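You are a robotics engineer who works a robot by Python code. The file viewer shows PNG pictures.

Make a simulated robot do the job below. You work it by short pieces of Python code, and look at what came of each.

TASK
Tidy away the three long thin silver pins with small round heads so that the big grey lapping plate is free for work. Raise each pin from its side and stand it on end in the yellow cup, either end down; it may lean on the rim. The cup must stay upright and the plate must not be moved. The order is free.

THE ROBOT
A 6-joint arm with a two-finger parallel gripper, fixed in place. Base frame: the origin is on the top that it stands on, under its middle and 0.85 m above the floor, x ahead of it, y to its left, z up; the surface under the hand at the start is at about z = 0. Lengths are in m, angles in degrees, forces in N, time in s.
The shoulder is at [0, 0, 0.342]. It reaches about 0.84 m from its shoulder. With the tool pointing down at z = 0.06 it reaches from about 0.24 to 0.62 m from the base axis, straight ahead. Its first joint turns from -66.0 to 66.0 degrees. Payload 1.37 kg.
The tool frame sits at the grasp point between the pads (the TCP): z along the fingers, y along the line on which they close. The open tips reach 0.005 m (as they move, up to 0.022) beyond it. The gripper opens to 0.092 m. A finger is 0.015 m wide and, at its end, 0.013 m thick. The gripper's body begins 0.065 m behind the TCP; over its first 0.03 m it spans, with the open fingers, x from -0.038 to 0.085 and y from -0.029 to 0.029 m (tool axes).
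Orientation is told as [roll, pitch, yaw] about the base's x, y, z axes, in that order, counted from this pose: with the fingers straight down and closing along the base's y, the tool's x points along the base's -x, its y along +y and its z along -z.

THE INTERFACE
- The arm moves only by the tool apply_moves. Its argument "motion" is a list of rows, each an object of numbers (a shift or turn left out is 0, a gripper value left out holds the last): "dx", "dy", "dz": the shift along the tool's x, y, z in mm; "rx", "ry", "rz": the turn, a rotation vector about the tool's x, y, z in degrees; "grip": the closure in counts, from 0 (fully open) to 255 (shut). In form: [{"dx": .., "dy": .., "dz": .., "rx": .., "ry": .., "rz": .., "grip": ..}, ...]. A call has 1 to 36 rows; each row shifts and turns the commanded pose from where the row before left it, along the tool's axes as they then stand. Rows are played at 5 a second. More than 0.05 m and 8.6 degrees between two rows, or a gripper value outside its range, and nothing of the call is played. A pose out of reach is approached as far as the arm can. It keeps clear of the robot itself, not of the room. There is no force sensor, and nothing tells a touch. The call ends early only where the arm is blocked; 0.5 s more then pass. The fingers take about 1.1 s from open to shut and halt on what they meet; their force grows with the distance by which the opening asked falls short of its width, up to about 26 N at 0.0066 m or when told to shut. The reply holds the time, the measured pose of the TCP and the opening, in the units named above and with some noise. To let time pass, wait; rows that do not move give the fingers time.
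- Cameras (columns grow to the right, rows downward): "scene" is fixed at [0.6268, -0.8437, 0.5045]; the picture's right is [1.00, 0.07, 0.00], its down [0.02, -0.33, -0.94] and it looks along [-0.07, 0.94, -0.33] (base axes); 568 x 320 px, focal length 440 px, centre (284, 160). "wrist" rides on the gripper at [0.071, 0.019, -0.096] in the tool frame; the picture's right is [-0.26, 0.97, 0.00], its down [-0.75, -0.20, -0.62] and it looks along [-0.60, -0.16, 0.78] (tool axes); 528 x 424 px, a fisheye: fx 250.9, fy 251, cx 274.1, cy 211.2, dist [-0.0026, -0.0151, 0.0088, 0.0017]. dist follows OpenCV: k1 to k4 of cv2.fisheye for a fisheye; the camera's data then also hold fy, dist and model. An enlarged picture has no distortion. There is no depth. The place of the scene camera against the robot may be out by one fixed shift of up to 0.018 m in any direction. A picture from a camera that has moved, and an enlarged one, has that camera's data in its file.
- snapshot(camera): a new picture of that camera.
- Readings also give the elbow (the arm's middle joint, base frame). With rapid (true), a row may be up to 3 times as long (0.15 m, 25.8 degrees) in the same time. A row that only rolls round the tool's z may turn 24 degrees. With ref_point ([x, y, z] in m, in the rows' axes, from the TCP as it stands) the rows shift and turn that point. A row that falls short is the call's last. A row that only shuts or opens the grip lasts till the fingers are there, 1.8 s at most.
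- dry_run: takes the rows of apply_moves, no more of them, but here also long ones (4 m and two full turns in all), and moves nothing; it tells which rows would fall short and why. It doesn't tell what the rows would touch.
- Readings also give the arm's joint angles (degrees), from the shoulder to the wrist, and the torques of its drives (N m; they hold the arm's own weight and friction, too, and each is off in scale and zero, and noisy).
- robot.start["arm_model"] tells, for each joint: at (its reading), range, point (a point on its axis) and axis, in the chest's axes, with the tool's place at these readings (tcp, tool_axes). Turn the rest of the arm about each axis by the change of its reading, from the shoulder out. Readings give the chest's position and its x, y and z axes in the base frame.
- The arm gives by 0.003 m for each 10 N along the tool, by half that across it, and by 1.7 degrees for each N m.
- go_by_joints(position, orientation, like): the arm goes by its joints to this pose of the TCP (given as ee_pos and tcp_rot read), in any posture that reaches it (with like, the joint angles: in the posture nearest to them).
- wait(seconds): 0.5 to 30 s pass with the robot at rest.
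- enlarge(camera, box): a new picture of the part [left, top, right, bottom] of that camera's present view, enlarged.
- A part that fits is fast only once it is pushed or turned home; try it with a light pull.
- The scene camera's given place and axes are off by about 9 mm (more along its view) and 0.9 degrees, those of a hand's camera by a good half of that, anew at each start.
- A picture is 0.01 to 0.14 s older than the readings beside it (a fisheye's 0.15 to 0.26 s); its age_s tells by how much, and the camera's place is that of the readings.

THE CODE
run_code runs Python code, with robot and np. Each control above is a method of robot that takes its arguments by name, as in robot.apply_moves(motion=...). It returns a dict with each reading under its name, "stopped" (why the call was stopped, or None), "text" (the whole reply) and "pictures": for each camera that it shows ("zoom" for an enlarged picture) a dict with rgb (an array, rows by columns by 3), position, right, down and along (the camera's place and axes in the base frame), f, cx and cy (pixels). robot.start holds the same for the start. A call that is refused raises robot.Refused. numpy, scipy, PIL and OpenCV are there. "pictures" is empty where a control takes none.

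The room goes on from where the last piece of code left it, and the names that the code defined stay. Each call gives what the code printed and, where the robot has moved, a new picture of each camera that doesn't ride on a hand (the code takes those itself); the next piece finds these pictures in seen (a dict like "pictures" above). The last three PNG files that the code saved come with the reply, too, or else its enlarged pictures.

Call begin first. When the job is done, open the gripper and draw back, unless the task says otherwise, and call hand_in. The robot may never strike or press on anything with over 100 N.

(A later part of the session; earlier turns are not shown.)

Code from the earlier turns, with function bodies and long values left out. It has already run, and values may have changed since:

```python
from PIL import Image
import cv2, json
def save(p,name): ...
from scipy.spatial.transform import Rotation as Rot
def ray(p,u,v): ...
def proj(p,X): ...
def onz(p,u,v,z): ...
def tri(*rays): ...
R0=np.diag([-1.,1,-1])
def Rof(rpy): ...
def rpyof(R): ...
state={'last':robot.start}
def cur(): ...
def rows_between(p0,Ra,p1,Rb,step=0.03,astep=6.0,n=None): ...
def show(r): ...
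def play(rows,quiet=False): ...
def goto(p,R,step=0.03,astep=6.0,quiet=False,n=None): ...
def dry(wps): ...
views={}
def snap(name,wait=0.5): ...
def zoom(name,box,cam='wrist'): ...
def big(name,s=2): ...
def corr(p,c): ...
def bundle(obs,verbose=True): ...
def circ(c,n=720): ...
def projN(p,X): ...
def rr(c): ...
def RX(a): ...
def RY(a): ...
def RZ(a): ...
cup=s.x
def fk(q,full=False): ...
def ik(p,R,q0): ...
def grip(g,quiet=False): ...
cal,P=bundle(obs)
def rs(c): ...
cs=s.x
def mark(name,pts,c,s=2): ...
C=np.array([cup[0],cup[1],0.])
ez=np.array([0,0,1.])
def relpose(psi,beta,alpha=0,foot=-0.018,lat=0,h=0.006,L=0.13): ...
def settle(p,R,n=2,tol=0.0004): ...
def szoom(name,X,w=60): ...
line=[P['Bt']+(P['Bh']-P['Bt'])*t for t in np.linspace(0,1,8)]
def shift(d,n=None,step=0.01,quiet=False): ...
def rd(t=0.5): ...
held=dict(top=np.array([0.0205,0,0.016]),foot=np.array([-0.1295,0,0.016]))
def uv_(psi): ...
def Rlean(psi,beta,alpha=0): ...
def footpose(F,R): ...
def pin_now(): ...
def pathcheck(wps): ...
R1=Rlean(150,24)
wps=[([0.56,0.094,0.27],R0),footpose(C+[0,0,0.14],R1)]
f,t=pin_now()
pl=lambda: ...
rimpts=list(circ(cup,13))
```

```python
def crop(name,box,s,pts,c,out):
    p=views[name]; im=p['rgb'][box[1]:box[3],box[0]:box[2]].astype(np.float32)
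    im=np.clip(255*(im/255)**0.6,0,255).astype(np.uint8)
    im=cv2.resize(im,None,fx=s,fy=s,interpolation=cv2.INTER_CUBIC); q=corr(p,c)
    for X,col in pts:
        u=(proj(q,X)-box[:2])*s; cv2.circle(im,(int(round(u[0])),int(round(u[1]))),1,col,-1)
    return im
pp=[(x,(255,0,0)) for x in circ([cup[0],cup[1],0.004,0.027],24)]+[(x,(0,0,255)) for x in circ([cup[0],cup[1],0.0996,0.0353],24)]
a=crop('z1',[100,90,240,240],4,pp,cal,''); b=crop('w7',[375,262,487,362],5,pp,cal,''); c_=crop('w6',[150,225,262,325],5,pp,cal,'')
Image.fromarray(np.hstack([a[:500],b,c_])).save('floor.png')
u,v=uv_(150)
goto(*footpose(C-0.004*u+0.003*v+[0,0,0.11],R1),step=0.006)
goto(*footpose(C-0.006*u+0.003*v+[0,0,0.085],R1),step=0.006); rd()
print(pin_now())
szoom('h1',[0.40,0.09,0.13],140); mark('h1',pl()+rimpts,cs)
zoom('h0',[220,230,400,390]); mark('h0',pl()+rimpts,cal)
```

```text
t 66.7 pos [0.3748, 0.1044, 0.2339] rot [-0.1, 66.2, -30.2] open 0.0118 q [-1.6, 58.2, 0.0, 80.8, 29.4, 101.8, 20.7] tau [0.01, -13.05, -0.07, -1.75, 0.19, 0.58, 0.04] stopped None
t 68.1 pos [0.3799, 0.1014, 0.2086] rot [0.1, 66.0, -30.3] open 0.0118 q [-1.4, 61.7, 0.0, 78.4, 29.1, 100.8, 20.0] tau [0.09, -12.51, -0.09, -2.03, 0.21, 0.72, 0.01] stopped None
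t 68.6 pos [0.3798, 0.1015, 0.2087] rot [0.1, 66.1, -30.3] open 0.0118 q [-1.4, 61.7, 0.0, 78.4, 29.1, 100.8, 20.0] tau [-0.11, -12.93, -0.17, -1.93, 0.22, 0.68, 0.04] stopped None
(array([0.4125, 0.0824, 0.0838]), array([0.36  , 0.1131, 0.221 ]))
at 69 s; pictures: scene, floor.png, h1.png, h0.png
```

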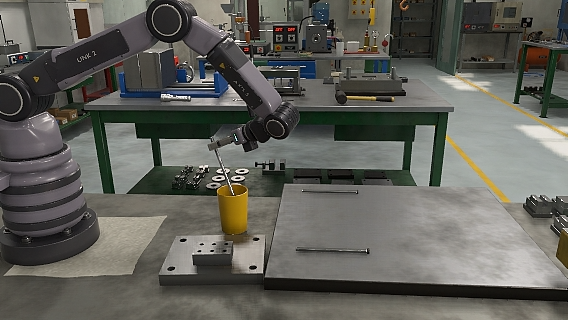

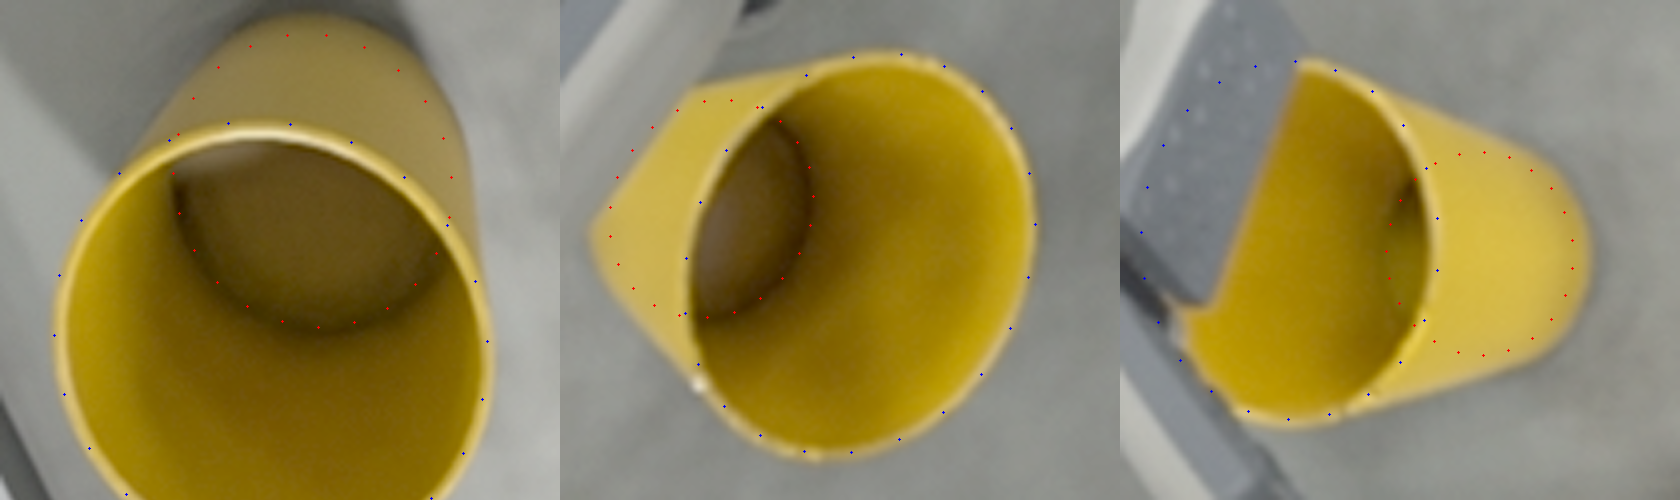

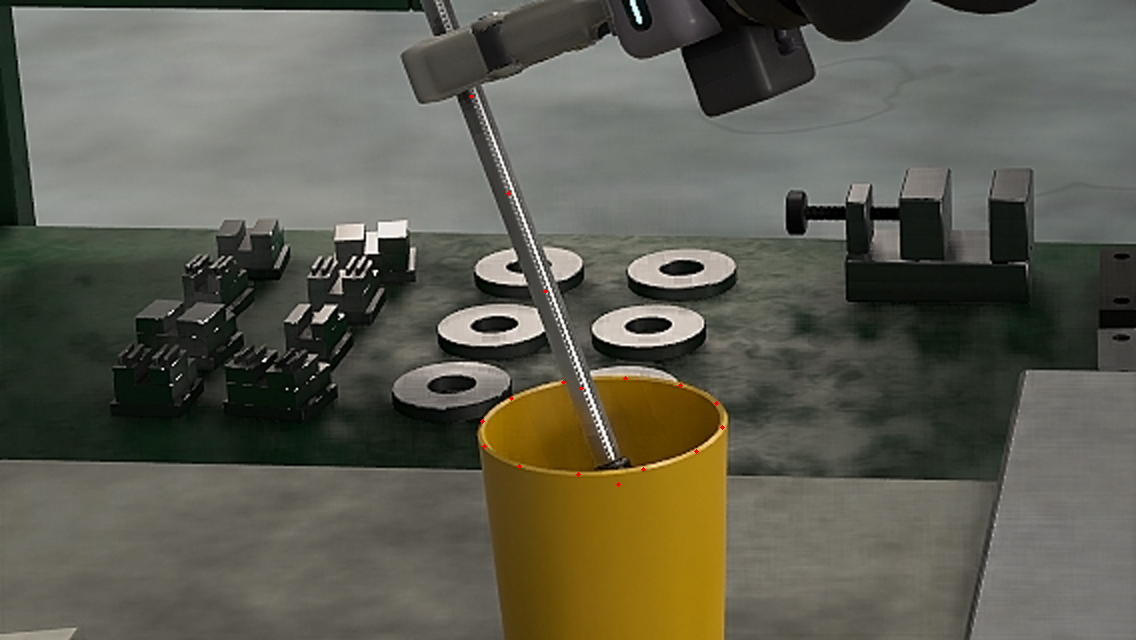

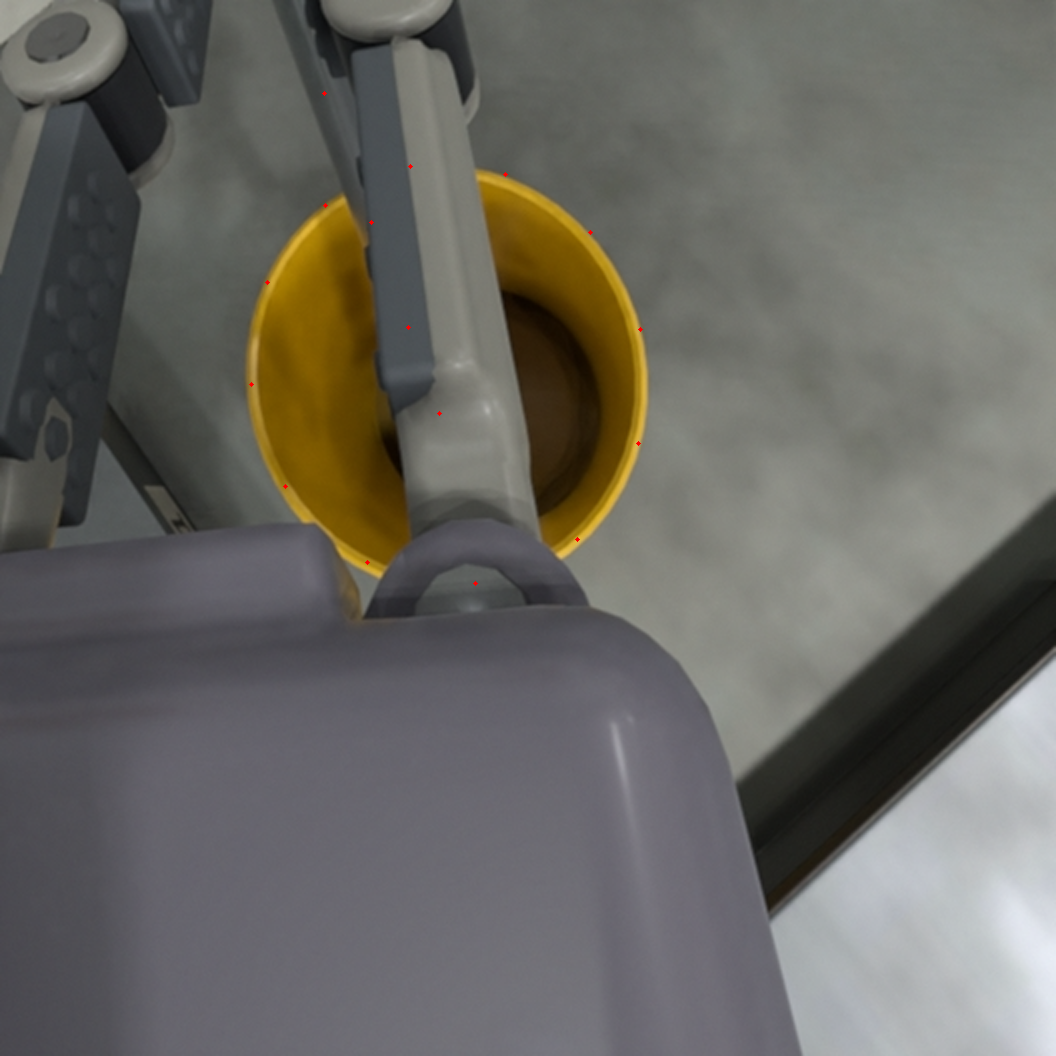

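```python
def cupco(X,psi):
    u,v=uv_(psi); d=X-C; return np.array([d@u,d@v,X[2]])
def report(psi):
    f,t=pin_now(); m=f+(t-f)*(0.0996-f[2])/(t[2]-f[2]); print('foot',cupco(f,psi),'at rim',cupco(m,psi))
goto(*footpose(C-0.016*u+0.005*v+[0,0,0.03],R1),step=0.006); rd(); report(150)
goto(*footpose(C-0.0175*u+0.005*v+[0,0,0.014],R1),step=0.003); rd(); report(150)
szoom('h1',[0.40,0.09,0.09],140); mark('h1',pl()+rimpts,cs)
zoom('h0',[190,150,390,390]); mark('h0',pl()+rimpts,cal)
```

```text
t 71.0 pos [0.3843, 0.097, 0.1578] rot [0.6, 65.7, -29.1] open 0.0118 q [-1.0, 68.6, 0.0, 74.6, 28.1, 98.0, 17.7] tau [-0.12, -13.26, -0.05, -1.44, 0.24, 0.63, 0.06] stopped None
t 71.5 pos [0.3842, 0.097, 0.1579] rot [0.5, 65.7, -29.1] open 0.0118 q [-1.0, 68.6, 0.0, 74.7, 28.1, 98.0, 17.7] tau [-0.01, -13.29, 0.08, -1.71, 0.22, 0.67, 0.05] stopped None
foot [-0.0149  0.0042  0.0333] at rim [0.015  0.0047 0.0996]
t 73.2 pos [0.3863, 0.096, 0.1355] rot [0.0, 66.2, -29.6] open 0.0118 q [-0.9, 72.0, 0.0, 71.8, 28.0, 98.0, 17.7] tau [-0.23, -13.34, 0.01, -1.79, 0.23, 0.72, 0.11] stopped None
t 73.7 pos [0.3863, 0.096, 0.1358] rot [0.0, 66.2, -29.6] open 0.0118 q [-0.9, 71.9, 0.0, 71.8, 28.0, 98.0, 17.7] tau [-0.18, -13.65, -0.08, -1.81, 0.2, 0.65, 0.08] stopped None
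foot [-0.0161  0.0045  0.0109] at rim [0.023  0.0048 0.0996]
at 74 s; pictures: scene, h1.png, h0.png
```

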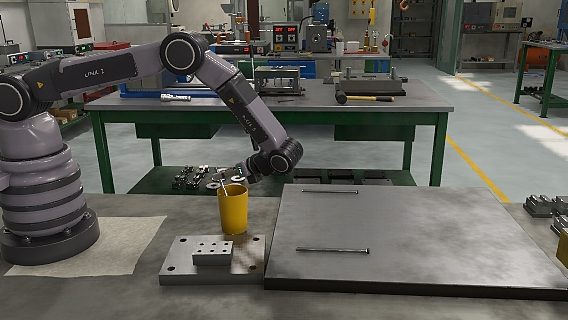

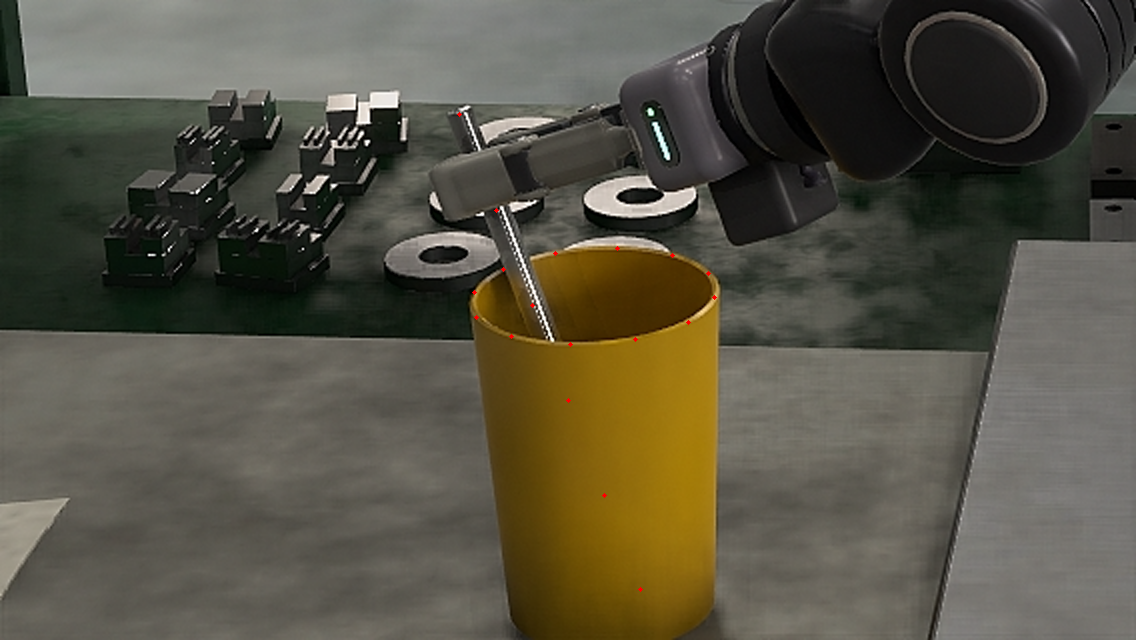

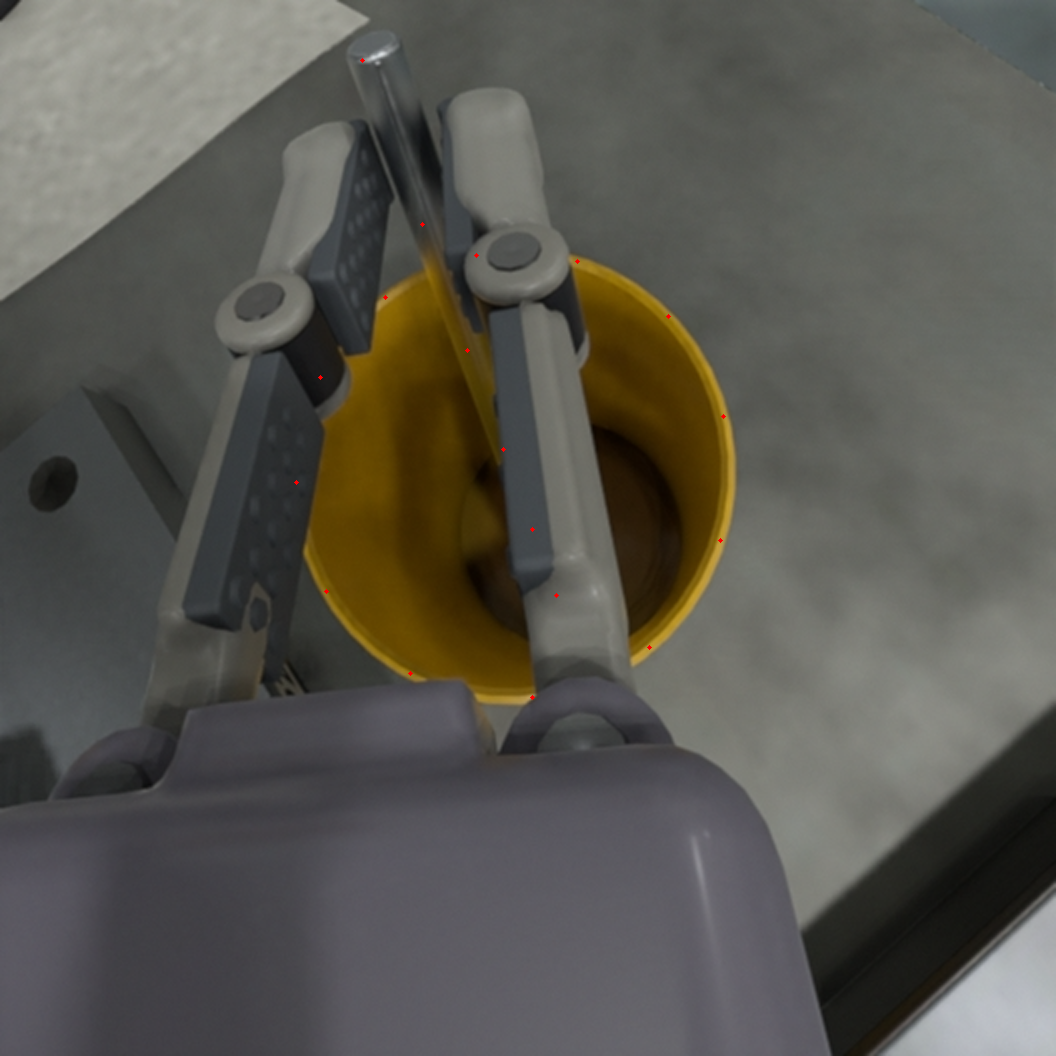

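```python
play([dict(dx=-1.4),dict(dx=-1.4)]); rd(); report(150)
play([dict(grip=g) for g in (235,225,215,205,195,185)]); rd(1.0)
szoom('h1',[0.40,0.09,0.09],140); mark('h1',pl()+rimpts,cs)
zoom('h0',[190,150,390,390]); mark('h0',pl()+rimpts,cal)
```

```text
t 74.3 pos [0.3865, 0.0956, 0.1357] rot [0.0, 66.2, -29.6] open 0.0118 q [-0.9, 72.0, 0.0, 71.8, 28.0, 97.9, 17.6] tau [-0.23, -13.0, 0.15, -1.98, 0.2, 0.68, 0.03] stopped None
t 74.8 pos [0.3866, 0.0957, 0.1357] rot [0.1, 66.2, -29.6] open 0.0118 q [-0.9, 72.0, 0.0, 71.8, 28.0, 97.9, 17.6] tau [-0.11, -13.42, -0.1, -1.8, 0.19, 0.68, 0.06] stopped None
foot [-0.0166  0.0046  0.0108] at rim [0.0226 0.0049 0.0996]
t 76.6 pos [0.3866, 0.0952, 0.1357] rot [0.1, 66.1, -29.9] open 0.0254 q [-0.8, 72.0, 0.0, 71.9, 28.1, 97.8, 17.7] tau [-0.08, -13.02, -0.02, -1.66, 0.18, 0.62, 0.07] stopped None
t 77.6 pos [0.3866, 0.0952, 0.1357] rot [0.1, 66.1, -29.9] open 0.0254 q [-0.8, 72.0, 0.0, 71.9, 28.1, 97.8, 17.7] tau [-0.04, -12.93, 0.0, -1.64, 0.18, 0.6, 0.09] stopped None
at 78 s; pictures: scene, h1.png, h0.png
```

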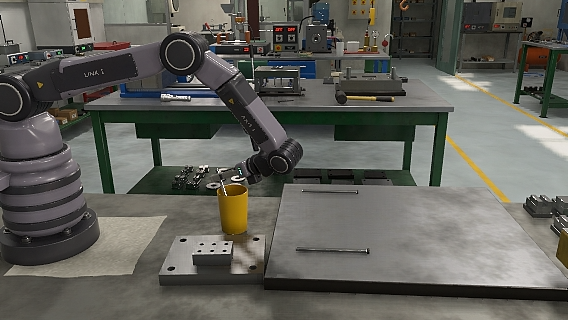

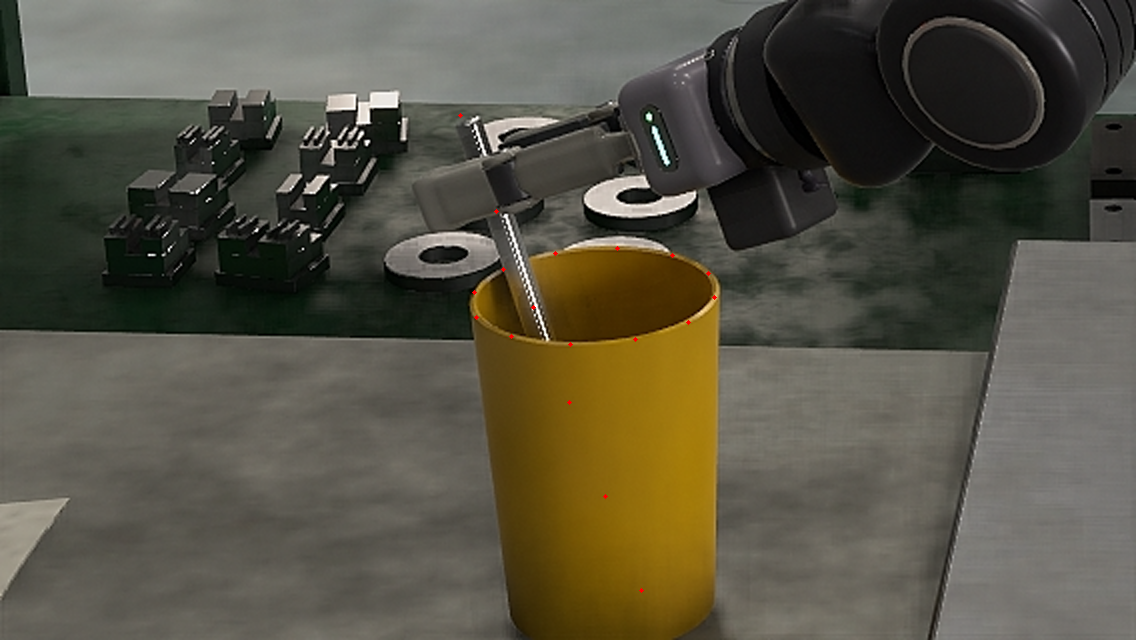

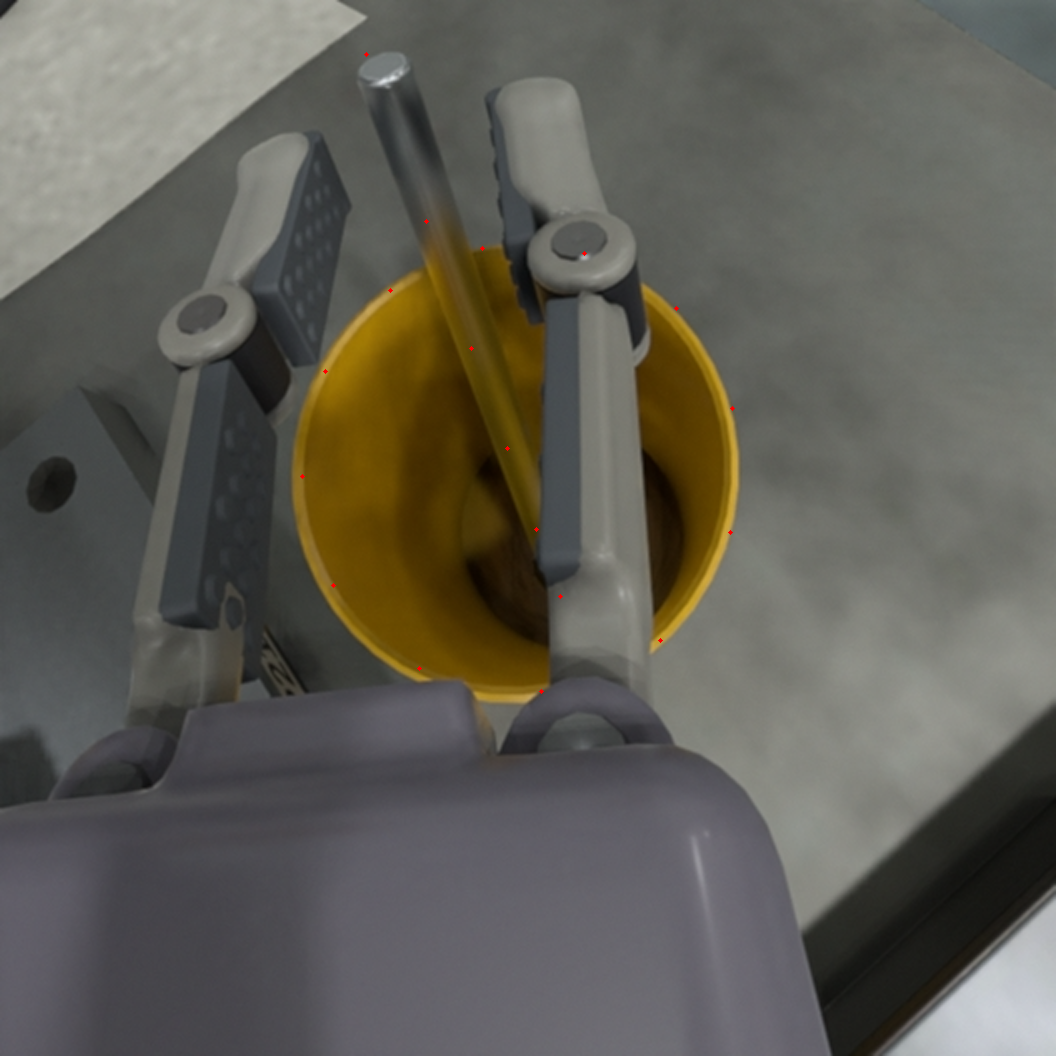

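```python
p,R=cur()
goto(p+R@np.array([0.03,0,-0.025]),R,step=0.006)
goto(cur()[0]+[0,0,0.05],R,step=0.015); rd()
zoom('k0',[180,170,400,390]); mark('k0',rimpts,cal)
w=[([0.44,0.09,0.24],R0)]
print(dry(w)); goto(*w[0],step=0.02,astep=5); rd()
c=proj(corr(snap('k1f'),cal),C+[0,0,0.09]); print(c)
zoom('k1',[c[0]-70,c[1]-70,c[0]+70,c[1]+70]); mark('k1',rimpts,cal)
szoom('k2',[0.40,0.09,0.08],130); mark('k2',rimpts,cs)
```

```text
t 79.3 pos [0.398, 0.0905, 0.1728] rot [0.1, 66.0, -29.9] open 0.0254 q [-0.1, 68.6, 0.0, 70.6, 27.9, 102.1, 19.5] tau [-0.01, -12.9, -0.05, -2.14, 0.19, 0.66, 0.08] stopped None
t 80.6 pos [0.3978, 0.0899, 0.2212] rot [0.0, 66.1, -29.9] open 0.0254 q [-0.2, 62.7, 0.0, 72.8, 28.4, 105.4, 21.4] tau [0.3, -12.9, -0.02, -1.72, 0.18, 0.63, 0.04] stopped None
t 81.1 pos [0.3978, 0.0897, 0.2211] rot [0.1, 66.1, -29.9] open 0.0254 q [-0.2, 62.7, 0.0, 72.8, 28.4, 105.4, 21.4] tau [-0.14, -12.41, -0.03, -2.01, 0.21, 0.61, 0.05] stopped None
every row is in reach
t 84.4 pos [0.4385, 0.0907, 0.2426] rot [-0.1, 0.4, 0.3] open 0.0254 q [-11.7, 35.3, 0.0, 100.7, 0.0, 44.3, 11.5] tau [0.17, -10.6, -0.13, -2.72, -0.05, 0.03, 0.02] stopped None
t 84.9 pos [0.4385, 0.0906, 0.2429] rot [0.0, 0.4, 0.3] open 0.0254 q [-11.7, 35.3, 0.0, 100.6, 0.0, 44.5, 11.5] tau [0.12, -9.97, -0.06, -2.56, 0.0, 0.0, 0.06] stopped None
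[258.2374  87.1793]
at 85 s; pictures: scene, k1f.png, k1.png, k2.png
```

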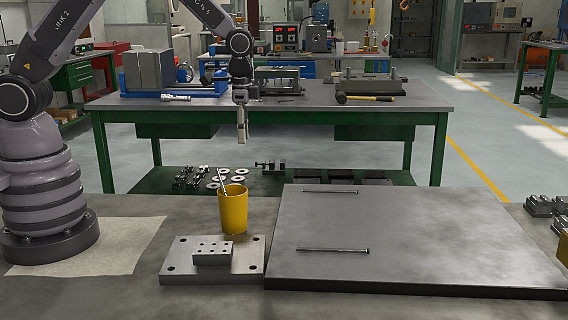

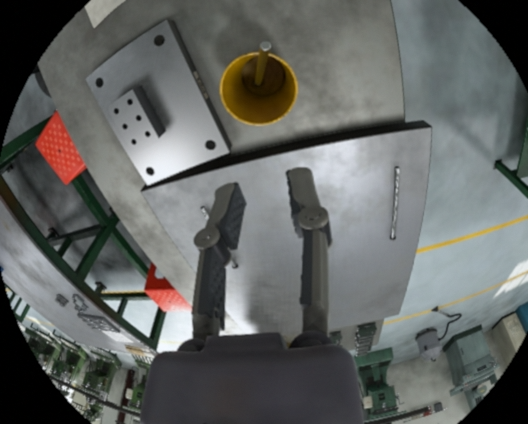

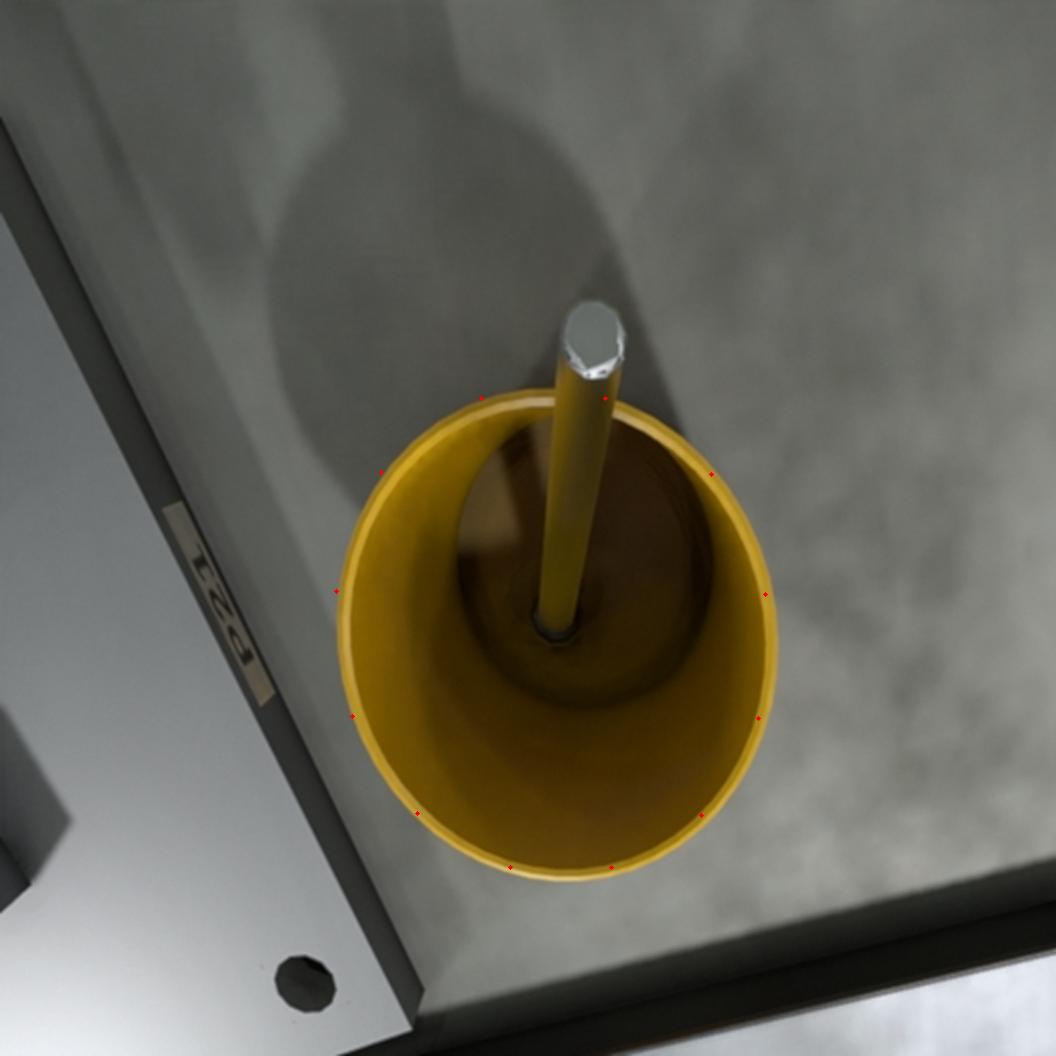

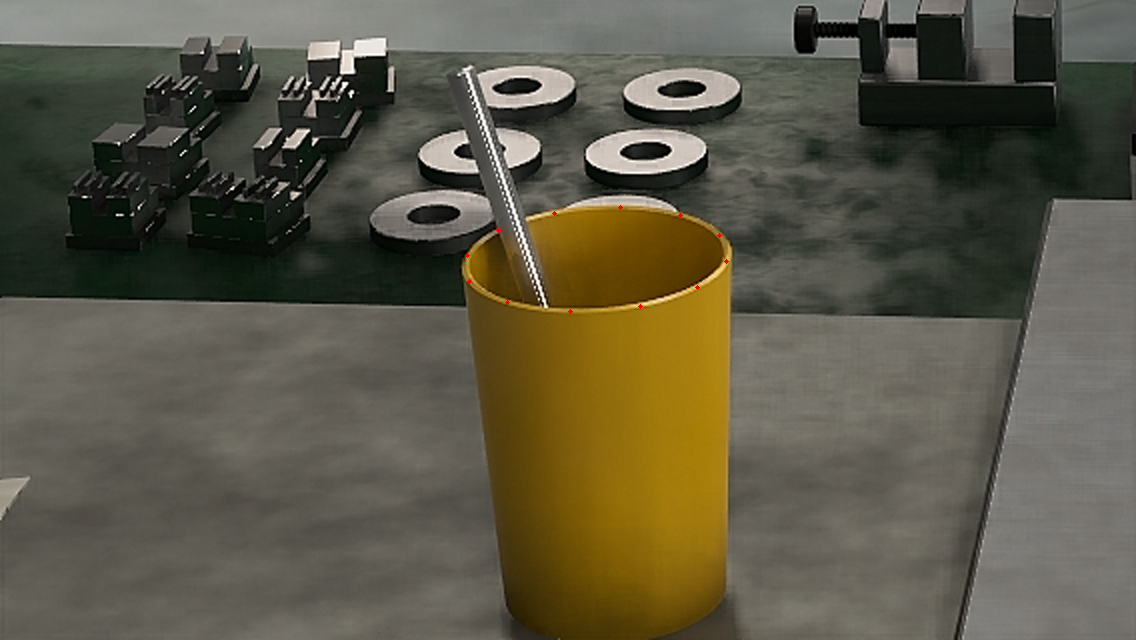

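```python
k1=corr(views['k1'],cal); k2=corr(views['k2'],cs)
top1,e=tri(ray(k1,592/2,332/2),ray(k2,460/2,71/2)); foot1=onz(k1,554/2,614/2,0.007)
print(top1,e,foot1,np.linalg.norm(top1-foot1),cupco(top1,150),cupco(foot1,150))
d=top1-foot1; print('lean',np.degrees(np.arccos(d[2]/np.linalg.norm(d))),'az',np.degrees(np.arctan2(d[1],d[0])))
m=foot1+d*(0.0996-foot1[2])/d[2]; print('rim',cupco(m,150))
```

```text
[0.3688 0.109  0.1451] [0.0003, 0.0003] [0.4141 0.0814 0.007 ] 0.14793776467154104 [0.0432 0.0022 0.1451] [-0.0099  0.0035  0.007 ]
lean 21.024362554427253 az 148.59531436946713
rim [0.0257 0.0027 0.0996]
at 85 s; pictures: none, as the robot has not moved
```

```python
from scipy.optimize import differential_evolution
def segd(a0,a1,b0,b1):
    s=np.linspace(0,1,76)[:,None]; A=a0+(a1-a0)*s; d=b1-b0; t=np.clip((A-b0)@d/(d@d),0,1)[:,None]
    return np.linalg.norm(A-(b0+t*d),axis=1).min()
def place(psi,fu,lat,rr_=0.0228,h=0.008):
    u,v=uv_(psi); F=C+fu*u+lat*v+h*ez; M=C+np.sqrt(rr_**2-lat**2)*u+lat*v+0.0996*ez
    d=(M-F)/np.linalg.norm(M-F); return F,F+0.15*d,np.degrees(np.arccos(d[2]))
def cost(x,prev):
    pins=list(prev); m=1;pen=0
    for i in range(len(x)//3):
        psi,fu,lat=x[3*i:3*i+3]; F,T,b=place(psi,fu,lat)
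        pen+=max(0,np.hypot(fu,lat)-0.018)*5
        F2,T2,_=place(psi,fu+0.004,lat,0.0257)
        for a in pins: m=min(m,segd(F,T,*a),segd(F2,T2,*a))
        pins.append((F2,T2))
    return -m+pen
for L in (0.008,0.010,0.012):
  for seed in (0,1):
    s=differential_evolution(cost,[(10,70),(-0.018,0.0),(-L,L),(-120,-50),(-0.018,0.0),(-L,L)],args=([(foot1,top1)],),seed=seed,maxiter=60,popsize=12,tol=1e-3,polish=False)
    print(L,s.x,-s.fun,place(*s.x[:3])[2],place(*s.x[3:])[2])
```

```text
0.008 [ 69.0332  -0.       0.0079 -81.2466  -0.016    0.008 ] 0.01095651773744964 13.15349848224574 22.18811912858881
0.008 [ 68.3974  -0.0001   0.008  -80.9521  -0.016    0.008 ] 0.010982575922348869 13.172323379699971 22.185407521170756
0.01 [ 56.4192  -0.0001   0.0099 -80.2345  -0.015    0.01  ] 0.01255335464769698 12.704253061831865 21.174527013031618
0.01 [ 57.1421  -0.       0.01   -79.6591  -0.0149   0.01  ] 0.012566391263320634 12.629404665613507 21.112227292183327
0.012 [ 47.3964  -0.       0.012  -77.29    -0.0133   0.012 ] 0.014130260423005395 11.98083347055711 19.667066464216763
0.012 [ 47.9784  -0.       0.012  -77.2089  -0.0134   0.012 ] 0.014125526717608906 11.96785377401226 19.71269308117742
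at 85 s; pictures: none, as the robot has not moved
```

```python
def pol(r,a,z): return C+np.array([r*np.cos(np.radians(a)),r*np.sin(np.radians(a)),z])
def pinline(fr,fa,ma,rr_=0.0228):
    F=pol(fr,fa,0.008); M=pol(rr_,ma,0.0996); d=(M-F)/np.linalg.norm(M-F); return F,F+0.15*d
def Rpin(d,psi,alpha=0):
    u,v=uv_(psi); z=u-(u@d)*d; z/=np.linalg.norm(z); R=np.c_[d,np.cross(z,d),z]
    return R
boxes=[((-0.009,-0.027,-0.065),(0.009,0.027,0.023)),((-0.038,-0.036,-0.12),(0.085,0.036,-0.065))]
def gripclear(p,R,prev):
    m=1
    for a,b in prev:
        X=(a+(b-a)*np.linspace(0.6,1,21)[:,None]-p)@R
        for lo,hi in boxes:
            m=min(m,np.linalg.norm(np.maximum(0,np.maximum(np.array(lo)-X,X-np.array(hi))),axis=1).min()-0.006)
    return m
def ev(x,prev):
    pins=list(prev); out=[]
    for i in range(len(x)//4):
        fr,fa,ma,dpsi=x[4*i:4*i+4]; F,T=pinline(fr,fa,ma); d=(T-F)/0.15
        az=np.degrees(np.arctan2(d[1],d[0])); dev=abs((az-ma+180)%360-180); lean=np.degrees(np.arccos(d[2]))
        R=Rpin(d,az+dpsi); p=F-R@held['foot']
        m=min(segd(F,T,*a) for a in pins); g=min(gripclear(p+[0,0,dz],R,pins) for dz in(0,0.015))
        out.append((m,g,dev,lean,az,az+dpsi)); pins.append(pinline(fr,fa,ma,0.0257))
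    return out
def cost(x,prev,devmax,leanmin):
    o=ev(x,prev)
    return -min(a[0] for a in o)-0.05*sum(a[0] for a in o)+sum(max(0,0.010-a[1])+0.001*max(0,a[2]-devmax)+0.002*max(0,leanmin-a[3]) for a in o)+1e-5*np.abs(x[3::4]).sum()
B=[(0,0.018),(-180,180),(-180,180),(-40,40)]
for devmax,leanmin in((25,12),(35,12),(45,12)):
  for seed in (0,1):
    s=differential_evolution(cost,B*2,args=([(foot1,top1)],devmax,leanmin),seed=seed,maxiter=70,popsize=10,tol=1e-3,polish=False)
    print(devmax,s.x,'\n',np.array(ev(s.x,[(foot1,top1)])))
```

```text
25 [  0.0093 127.4891  67.8967  31.5987   0.0177  45.1963 -77.0157 -38.9057] 
 [[   0.0137    0.0101   23.8209   12.1939   44.0758   75.6745]
 [   0.0132    0.0104   24.9605   21.2299 -101.9762 -140.882 ]]
25 [   0.018    16.2001 -109.4007  -15.1842    0.0048  114.8102   73.5644
   39.6604] 
 [[   0.0117    0.0129   23.7389   21.6469 -133.1396 -148.3238]
 [   0.0117    0.0101    9.3309   11.9935   64.2336  103.894 ]]
35 [   0.0061  123.0187   64.6892   23.8952    0.018  -137.7641  -39.4664
   17.733 ] 
 [[ 0.0121  0.0101 14.8766 12.4773 49.8126 73.7077]
 [ 0.0104  0.0115 35.036  18.7072 -4.4304 13.3026]]
35 [  0.018   39.0062 -61.9391   0.0546   0.0159 115.348   23.7372 -37.8124] 
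 [[  0.0154   0.0153  33.96    19.0363 -95.899  -95.8444]
 [  0.0155   0.0106  34.4223  17.1018 -10.6851 -48.4974]]
45 [  0.0178  40.336  -30.3754 -22.2337   0.0178 110.8988  34.2139 -39.1587] 
 [[  0.0179   0.0258  44.7172  14.5816 -75.0927 -97.3264]
 [  0.0179   0.0097  42.8105  15.551   -8.5966 -47.7553]]
45 [  0.0175  -9.7278 -82.7626  -2.5778   0.0151  37.7518  95.6663  34.7816] 
 [[   0.0115    0.018    43.3118   14.8782 -126.0744 -128.6522]
 [   0.0133    0.0103   40.984    12.0494  136.6502  171.4318]]
at 85 s; pictures: none, as the robot has not moved
```

```python
grip(190)
w=[([0.583,-0.055,0.20],R0),([0.583,-0.055,0.075],R0)]
print(dry(w+[([0.583,-0.055,0.05],R0)]))
goto(*w[0],step=0.025); goto(*w[1],step=0.015); rd()
goto([0.583,-0.0553,0.058],R0,step=0.004); rd()
line=[P['At']+(P['Ah']-P['At'])*t for t in np.linspace(0,1,8)]
zoom('g1',[210,130,320,240]); mark('g1',line,cal)
szoom('g2',[0.585,-0.055,0.04],50); mark('g2',line,cs)
```

```text
t 86.3 pos [0.4385, 0.0906, 0.2428] rot [0.0, 0.4, 0.2] open 0.023 q [-11.6, 35.3, 0.0, 100.6, 0.0, 44.5, 11.4] tau [0.02, -10.27, 0.13, -2.41, 0.0, -0.01, 0.05] stopped None
every row is in reach
t 88.6 pos [0.582, -0.0575, 0.1999] rot [0.1, 0.1, -0.4] open 0.0236 q [5.6, 59.0, 0.0, 59.2, 0.1, 61.9, -5.3] tau [-0.36, -14.25, -0.17, -2.66, -0.06, -0.08, 0.11] stopped None
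t 90.8 pos [0.5846, -0.0514, 0.0754] rot [-0.1, -0.4, -0.1] open 0.0233 q [4.9, 71.7, 0.0, 58.0, -0.2, 50.1, -4.7] tau [-0.17, -14.35, -0.14, -2.67, 0.01, 0.02, 0.06] stopped None
t 91.3 pos [0.5844, -0.0515, 0.0758] rot [-0.1, -0.4, -0.2] open 0.0233 q [4.9, 71.6, 0.0, 58.0, -0.2, 50.1, -4.7] tau [-0.12, -14.42, -0.12, -2.56, -0.04, 0.0, 0.06] stopped None
t 92.6 pos [0.5847, -0.057, 0.0571] rot [-0.2, -0.2, 0.3] open 0.0237 q [5.5, 74.0, 0.0, 56.5, -0.2, 49.2, -5.8] tau [0.04, -14.46, 0.02, -2.68, -0.05, -0.12, 0.08] stopped None
t 93.1 pos [0.5847, -0.0568, 0.0574] rot [-0.2, -0.2, 0.3] open 0.0237 q [5.5, 74.0, 0.0, 56.5, -0.2, 49.2, -5.8] tau [-0.34, -14.6, -0.21, -2.4, -0.03, -0.02, 0.07] stopped None
at 93 s; pictures: scene, g1.png, g2.png
```

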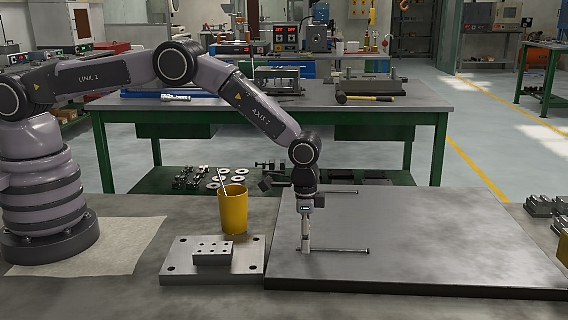

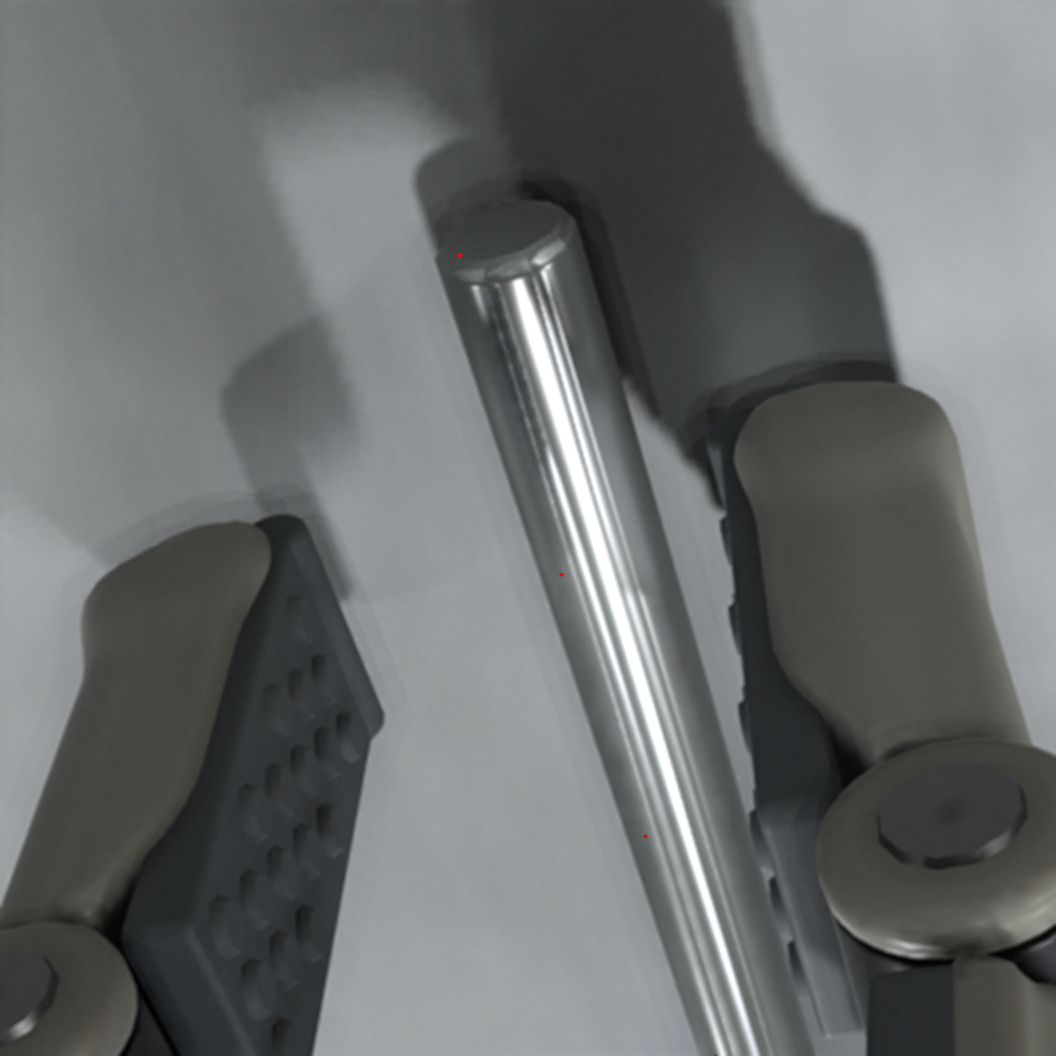

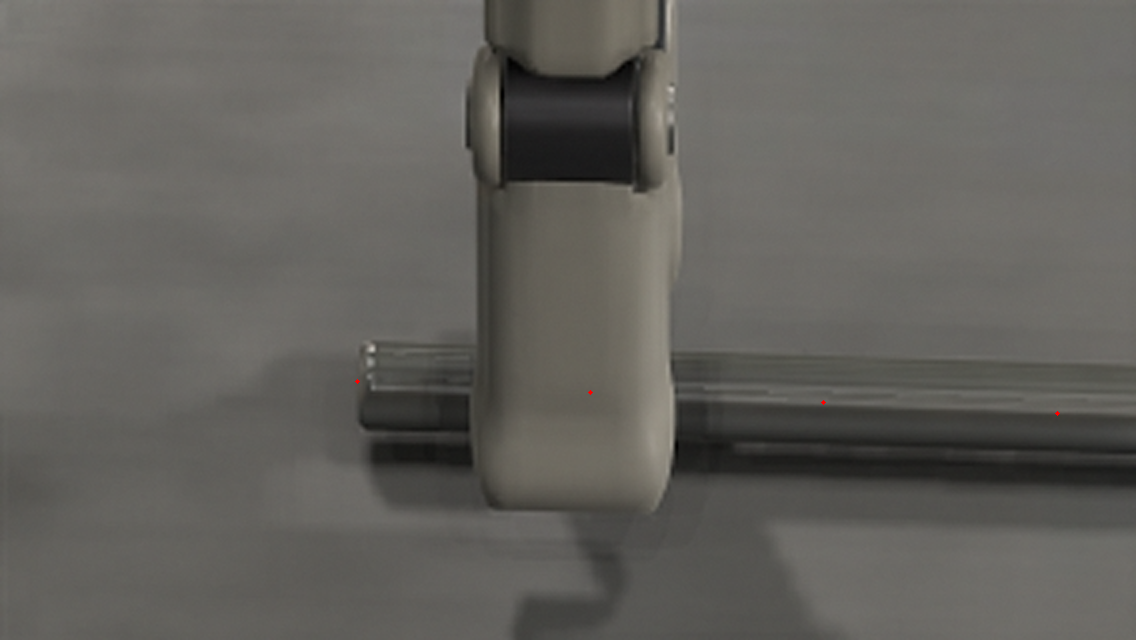

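```python
shift([-0.001,0.003,-0.001],n=2); rd()
shift([0,0,-0.0035],n=3); rd()
zoom('g1',[210,130,320,240]); mark('g1',line,cal)
szoom('g2',[0.585,-0.055,0.04],50); mark('g2',line,cs)
```

```text
t 93.8 pos [0.5834, -0.0549, 0.0566] rot [-0.2, -0.3, 0.3] open 0.0237 q [5.3, 73.7, 0.0, 57.4, -0.2, 48.6, -5.6] tau [-0.58, -13.66, -0.1, -2.79, -0.01, 0.05, 0.08] stopped None
t 94.3 pos [0.5834, -0.0546, 0.0563] rot [-0.2, -0.2, 0.3] open 0.0237 q [5.3, 73.8, 0.0, 57.3, -0.2, 48.6, -5.6] tau [-0.14, -14.19, 0.05, -2.59, 0.0, -0.03, 0.05] stopped None
t 95.1 pos [0.5828, -0.0543, 0.0526] rot [-0.2, -0.2, 0.3] open 0.0237 q [5.3, 74.2, 0.0, 57.2, -0.2, 48.3, -5.6] tau [-0.25, -13.89, -0.05, -2.7, -0.01, 0.02, 0.08] stopped None
t 95.6 pos [0.5829, -0.0543, 0.0527] rot [-0.2, -0.3, 0.3] open 0.0237 q [5.3, 74.2, 0.0, 57.2, -0.2, 48.3, -5.6] tau [0.05, -14.19, 0.13, -2.49, 0.01, -0.04, 0.06] stopped None
at 96 s; pictures: scene, g1.png, g2.png
```

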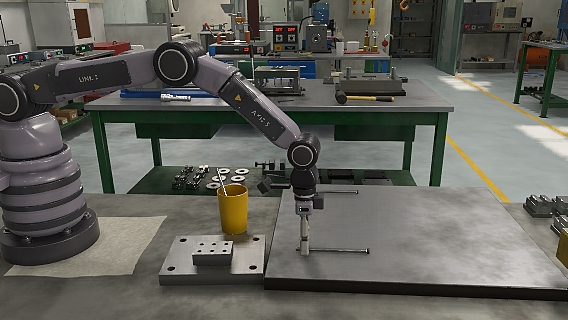

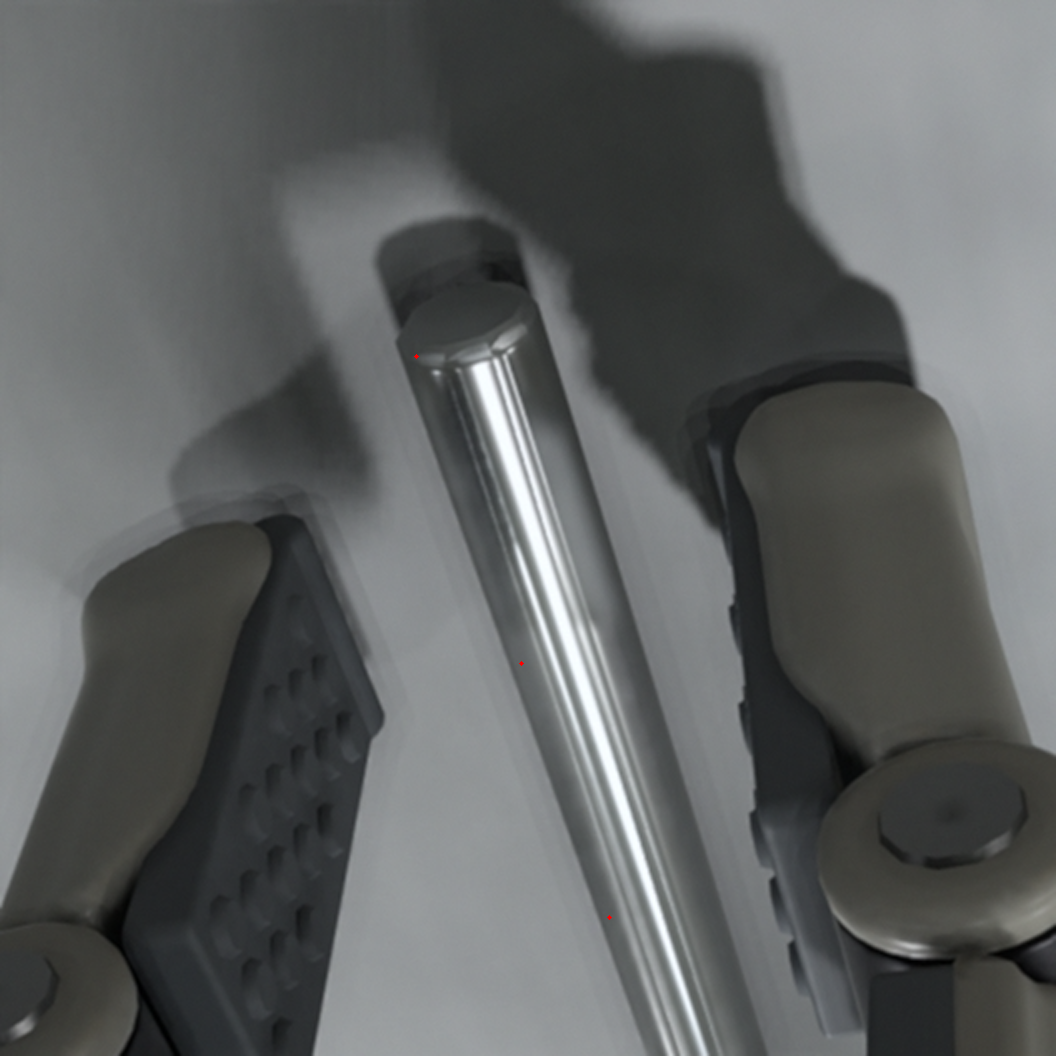

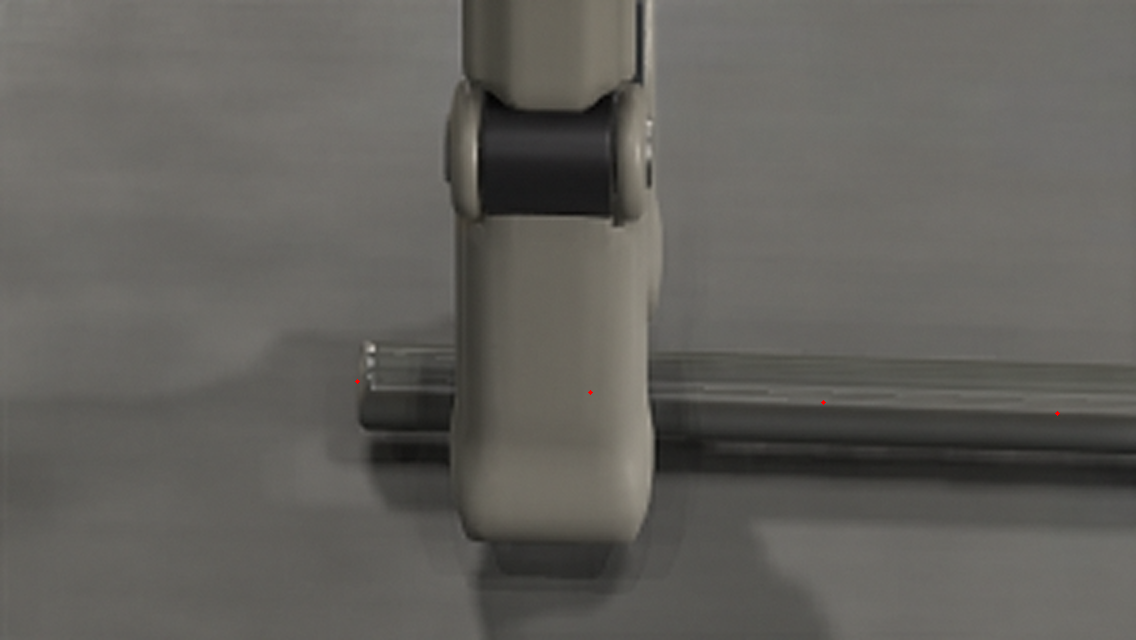

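```python
shift([0,0.002,-0.0014],n=2); rd()
zoom('g0',[210,130,320,240])
play([dict(grip=g) for g in (205,215,225,232,240,255)]+[dict(grip=255)]*3); r=rd(); gp=cur()
shift([0,0,0.015],step=0.003); rd(1.0)
zoom('g1',[210,130,320,240]); mark('g1',[],cal)
held=dict(top=np.array([0.018,0,0.0165]),foot=np.array([-0.132,0,0.0165]))
szoom('g2',[0.64,-0.055,0.05],100); mark('g2',pl(),cs)
```

```text
t 96.3 pos [0.583, -0.0525, 0.0506] rot [-0.2, -0.3, 0.3] open 0.0237 q [5.1, 74.3, 0.0, 57.2, -0.2, 48.2, -5.3] tau [-0.33, -13.87, 0.1, -2.49, -0.04, -0.08, 0.07] stopped None
t 96.8 pos [0.5829, -0.0526, 0.0505] rot [-0.2, -0.2, 0.3] open 0.0237 q [5.1, 74.3, 0.0, 57.3, -0.2, 48.2, -5.3] tau [0.06, -14.33, -0.15, -2.71, -0.01, -0.02, 0.03] stopped None
t 99.2 pos [0.5829, -0.0526, 0.0506] rot [-0.2, 0.1, 0.3] open 0.011 q [5.1, 74.5, 0.0, 56.7, -0.3, 48.8, -5.3] tau [-0.28, -14.07, -0.02, -2.85, -0.01, 0.06, 0.08] stopped None
t 99.7 pos [0.5829, -0.0526, 0.0506] rot [-0.2, 0.1, 0.3] open 0.011 q [5.1, 74.5, 0.0, 56.7, -0.3, 48.8, -5.2] tau [-0.17, -14.07, 0.24, -2.34, 0.0, -0.13, 0.04] stopped None
t 101.0 pos [0.5829, -0.0542, 0.0661] rot [-0.2, 0.1, 0.3] open 0.011 q [5.2, 72.9, 0.0, 57.2, -0.3, 50.0, -5.4] tau [-0.04, -14.63, 0.05, -2.88, -0.01, 0.01, 0.03] stopped None
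t 102.0 pos [0.5828, -0.0542, 0.0659] rot [-0.2, 0.2, 0.3] open 0.011 q [5.2, 72.9, 0.0, 57.1, -0.3, 50.1, -5.4] tau [0.02, -14.72, -0.05, -2.64, -0.06, -0.06, 0.06] stopped None
at 102 s; pictures: scene, g0.png, g1.png, g2.png
```

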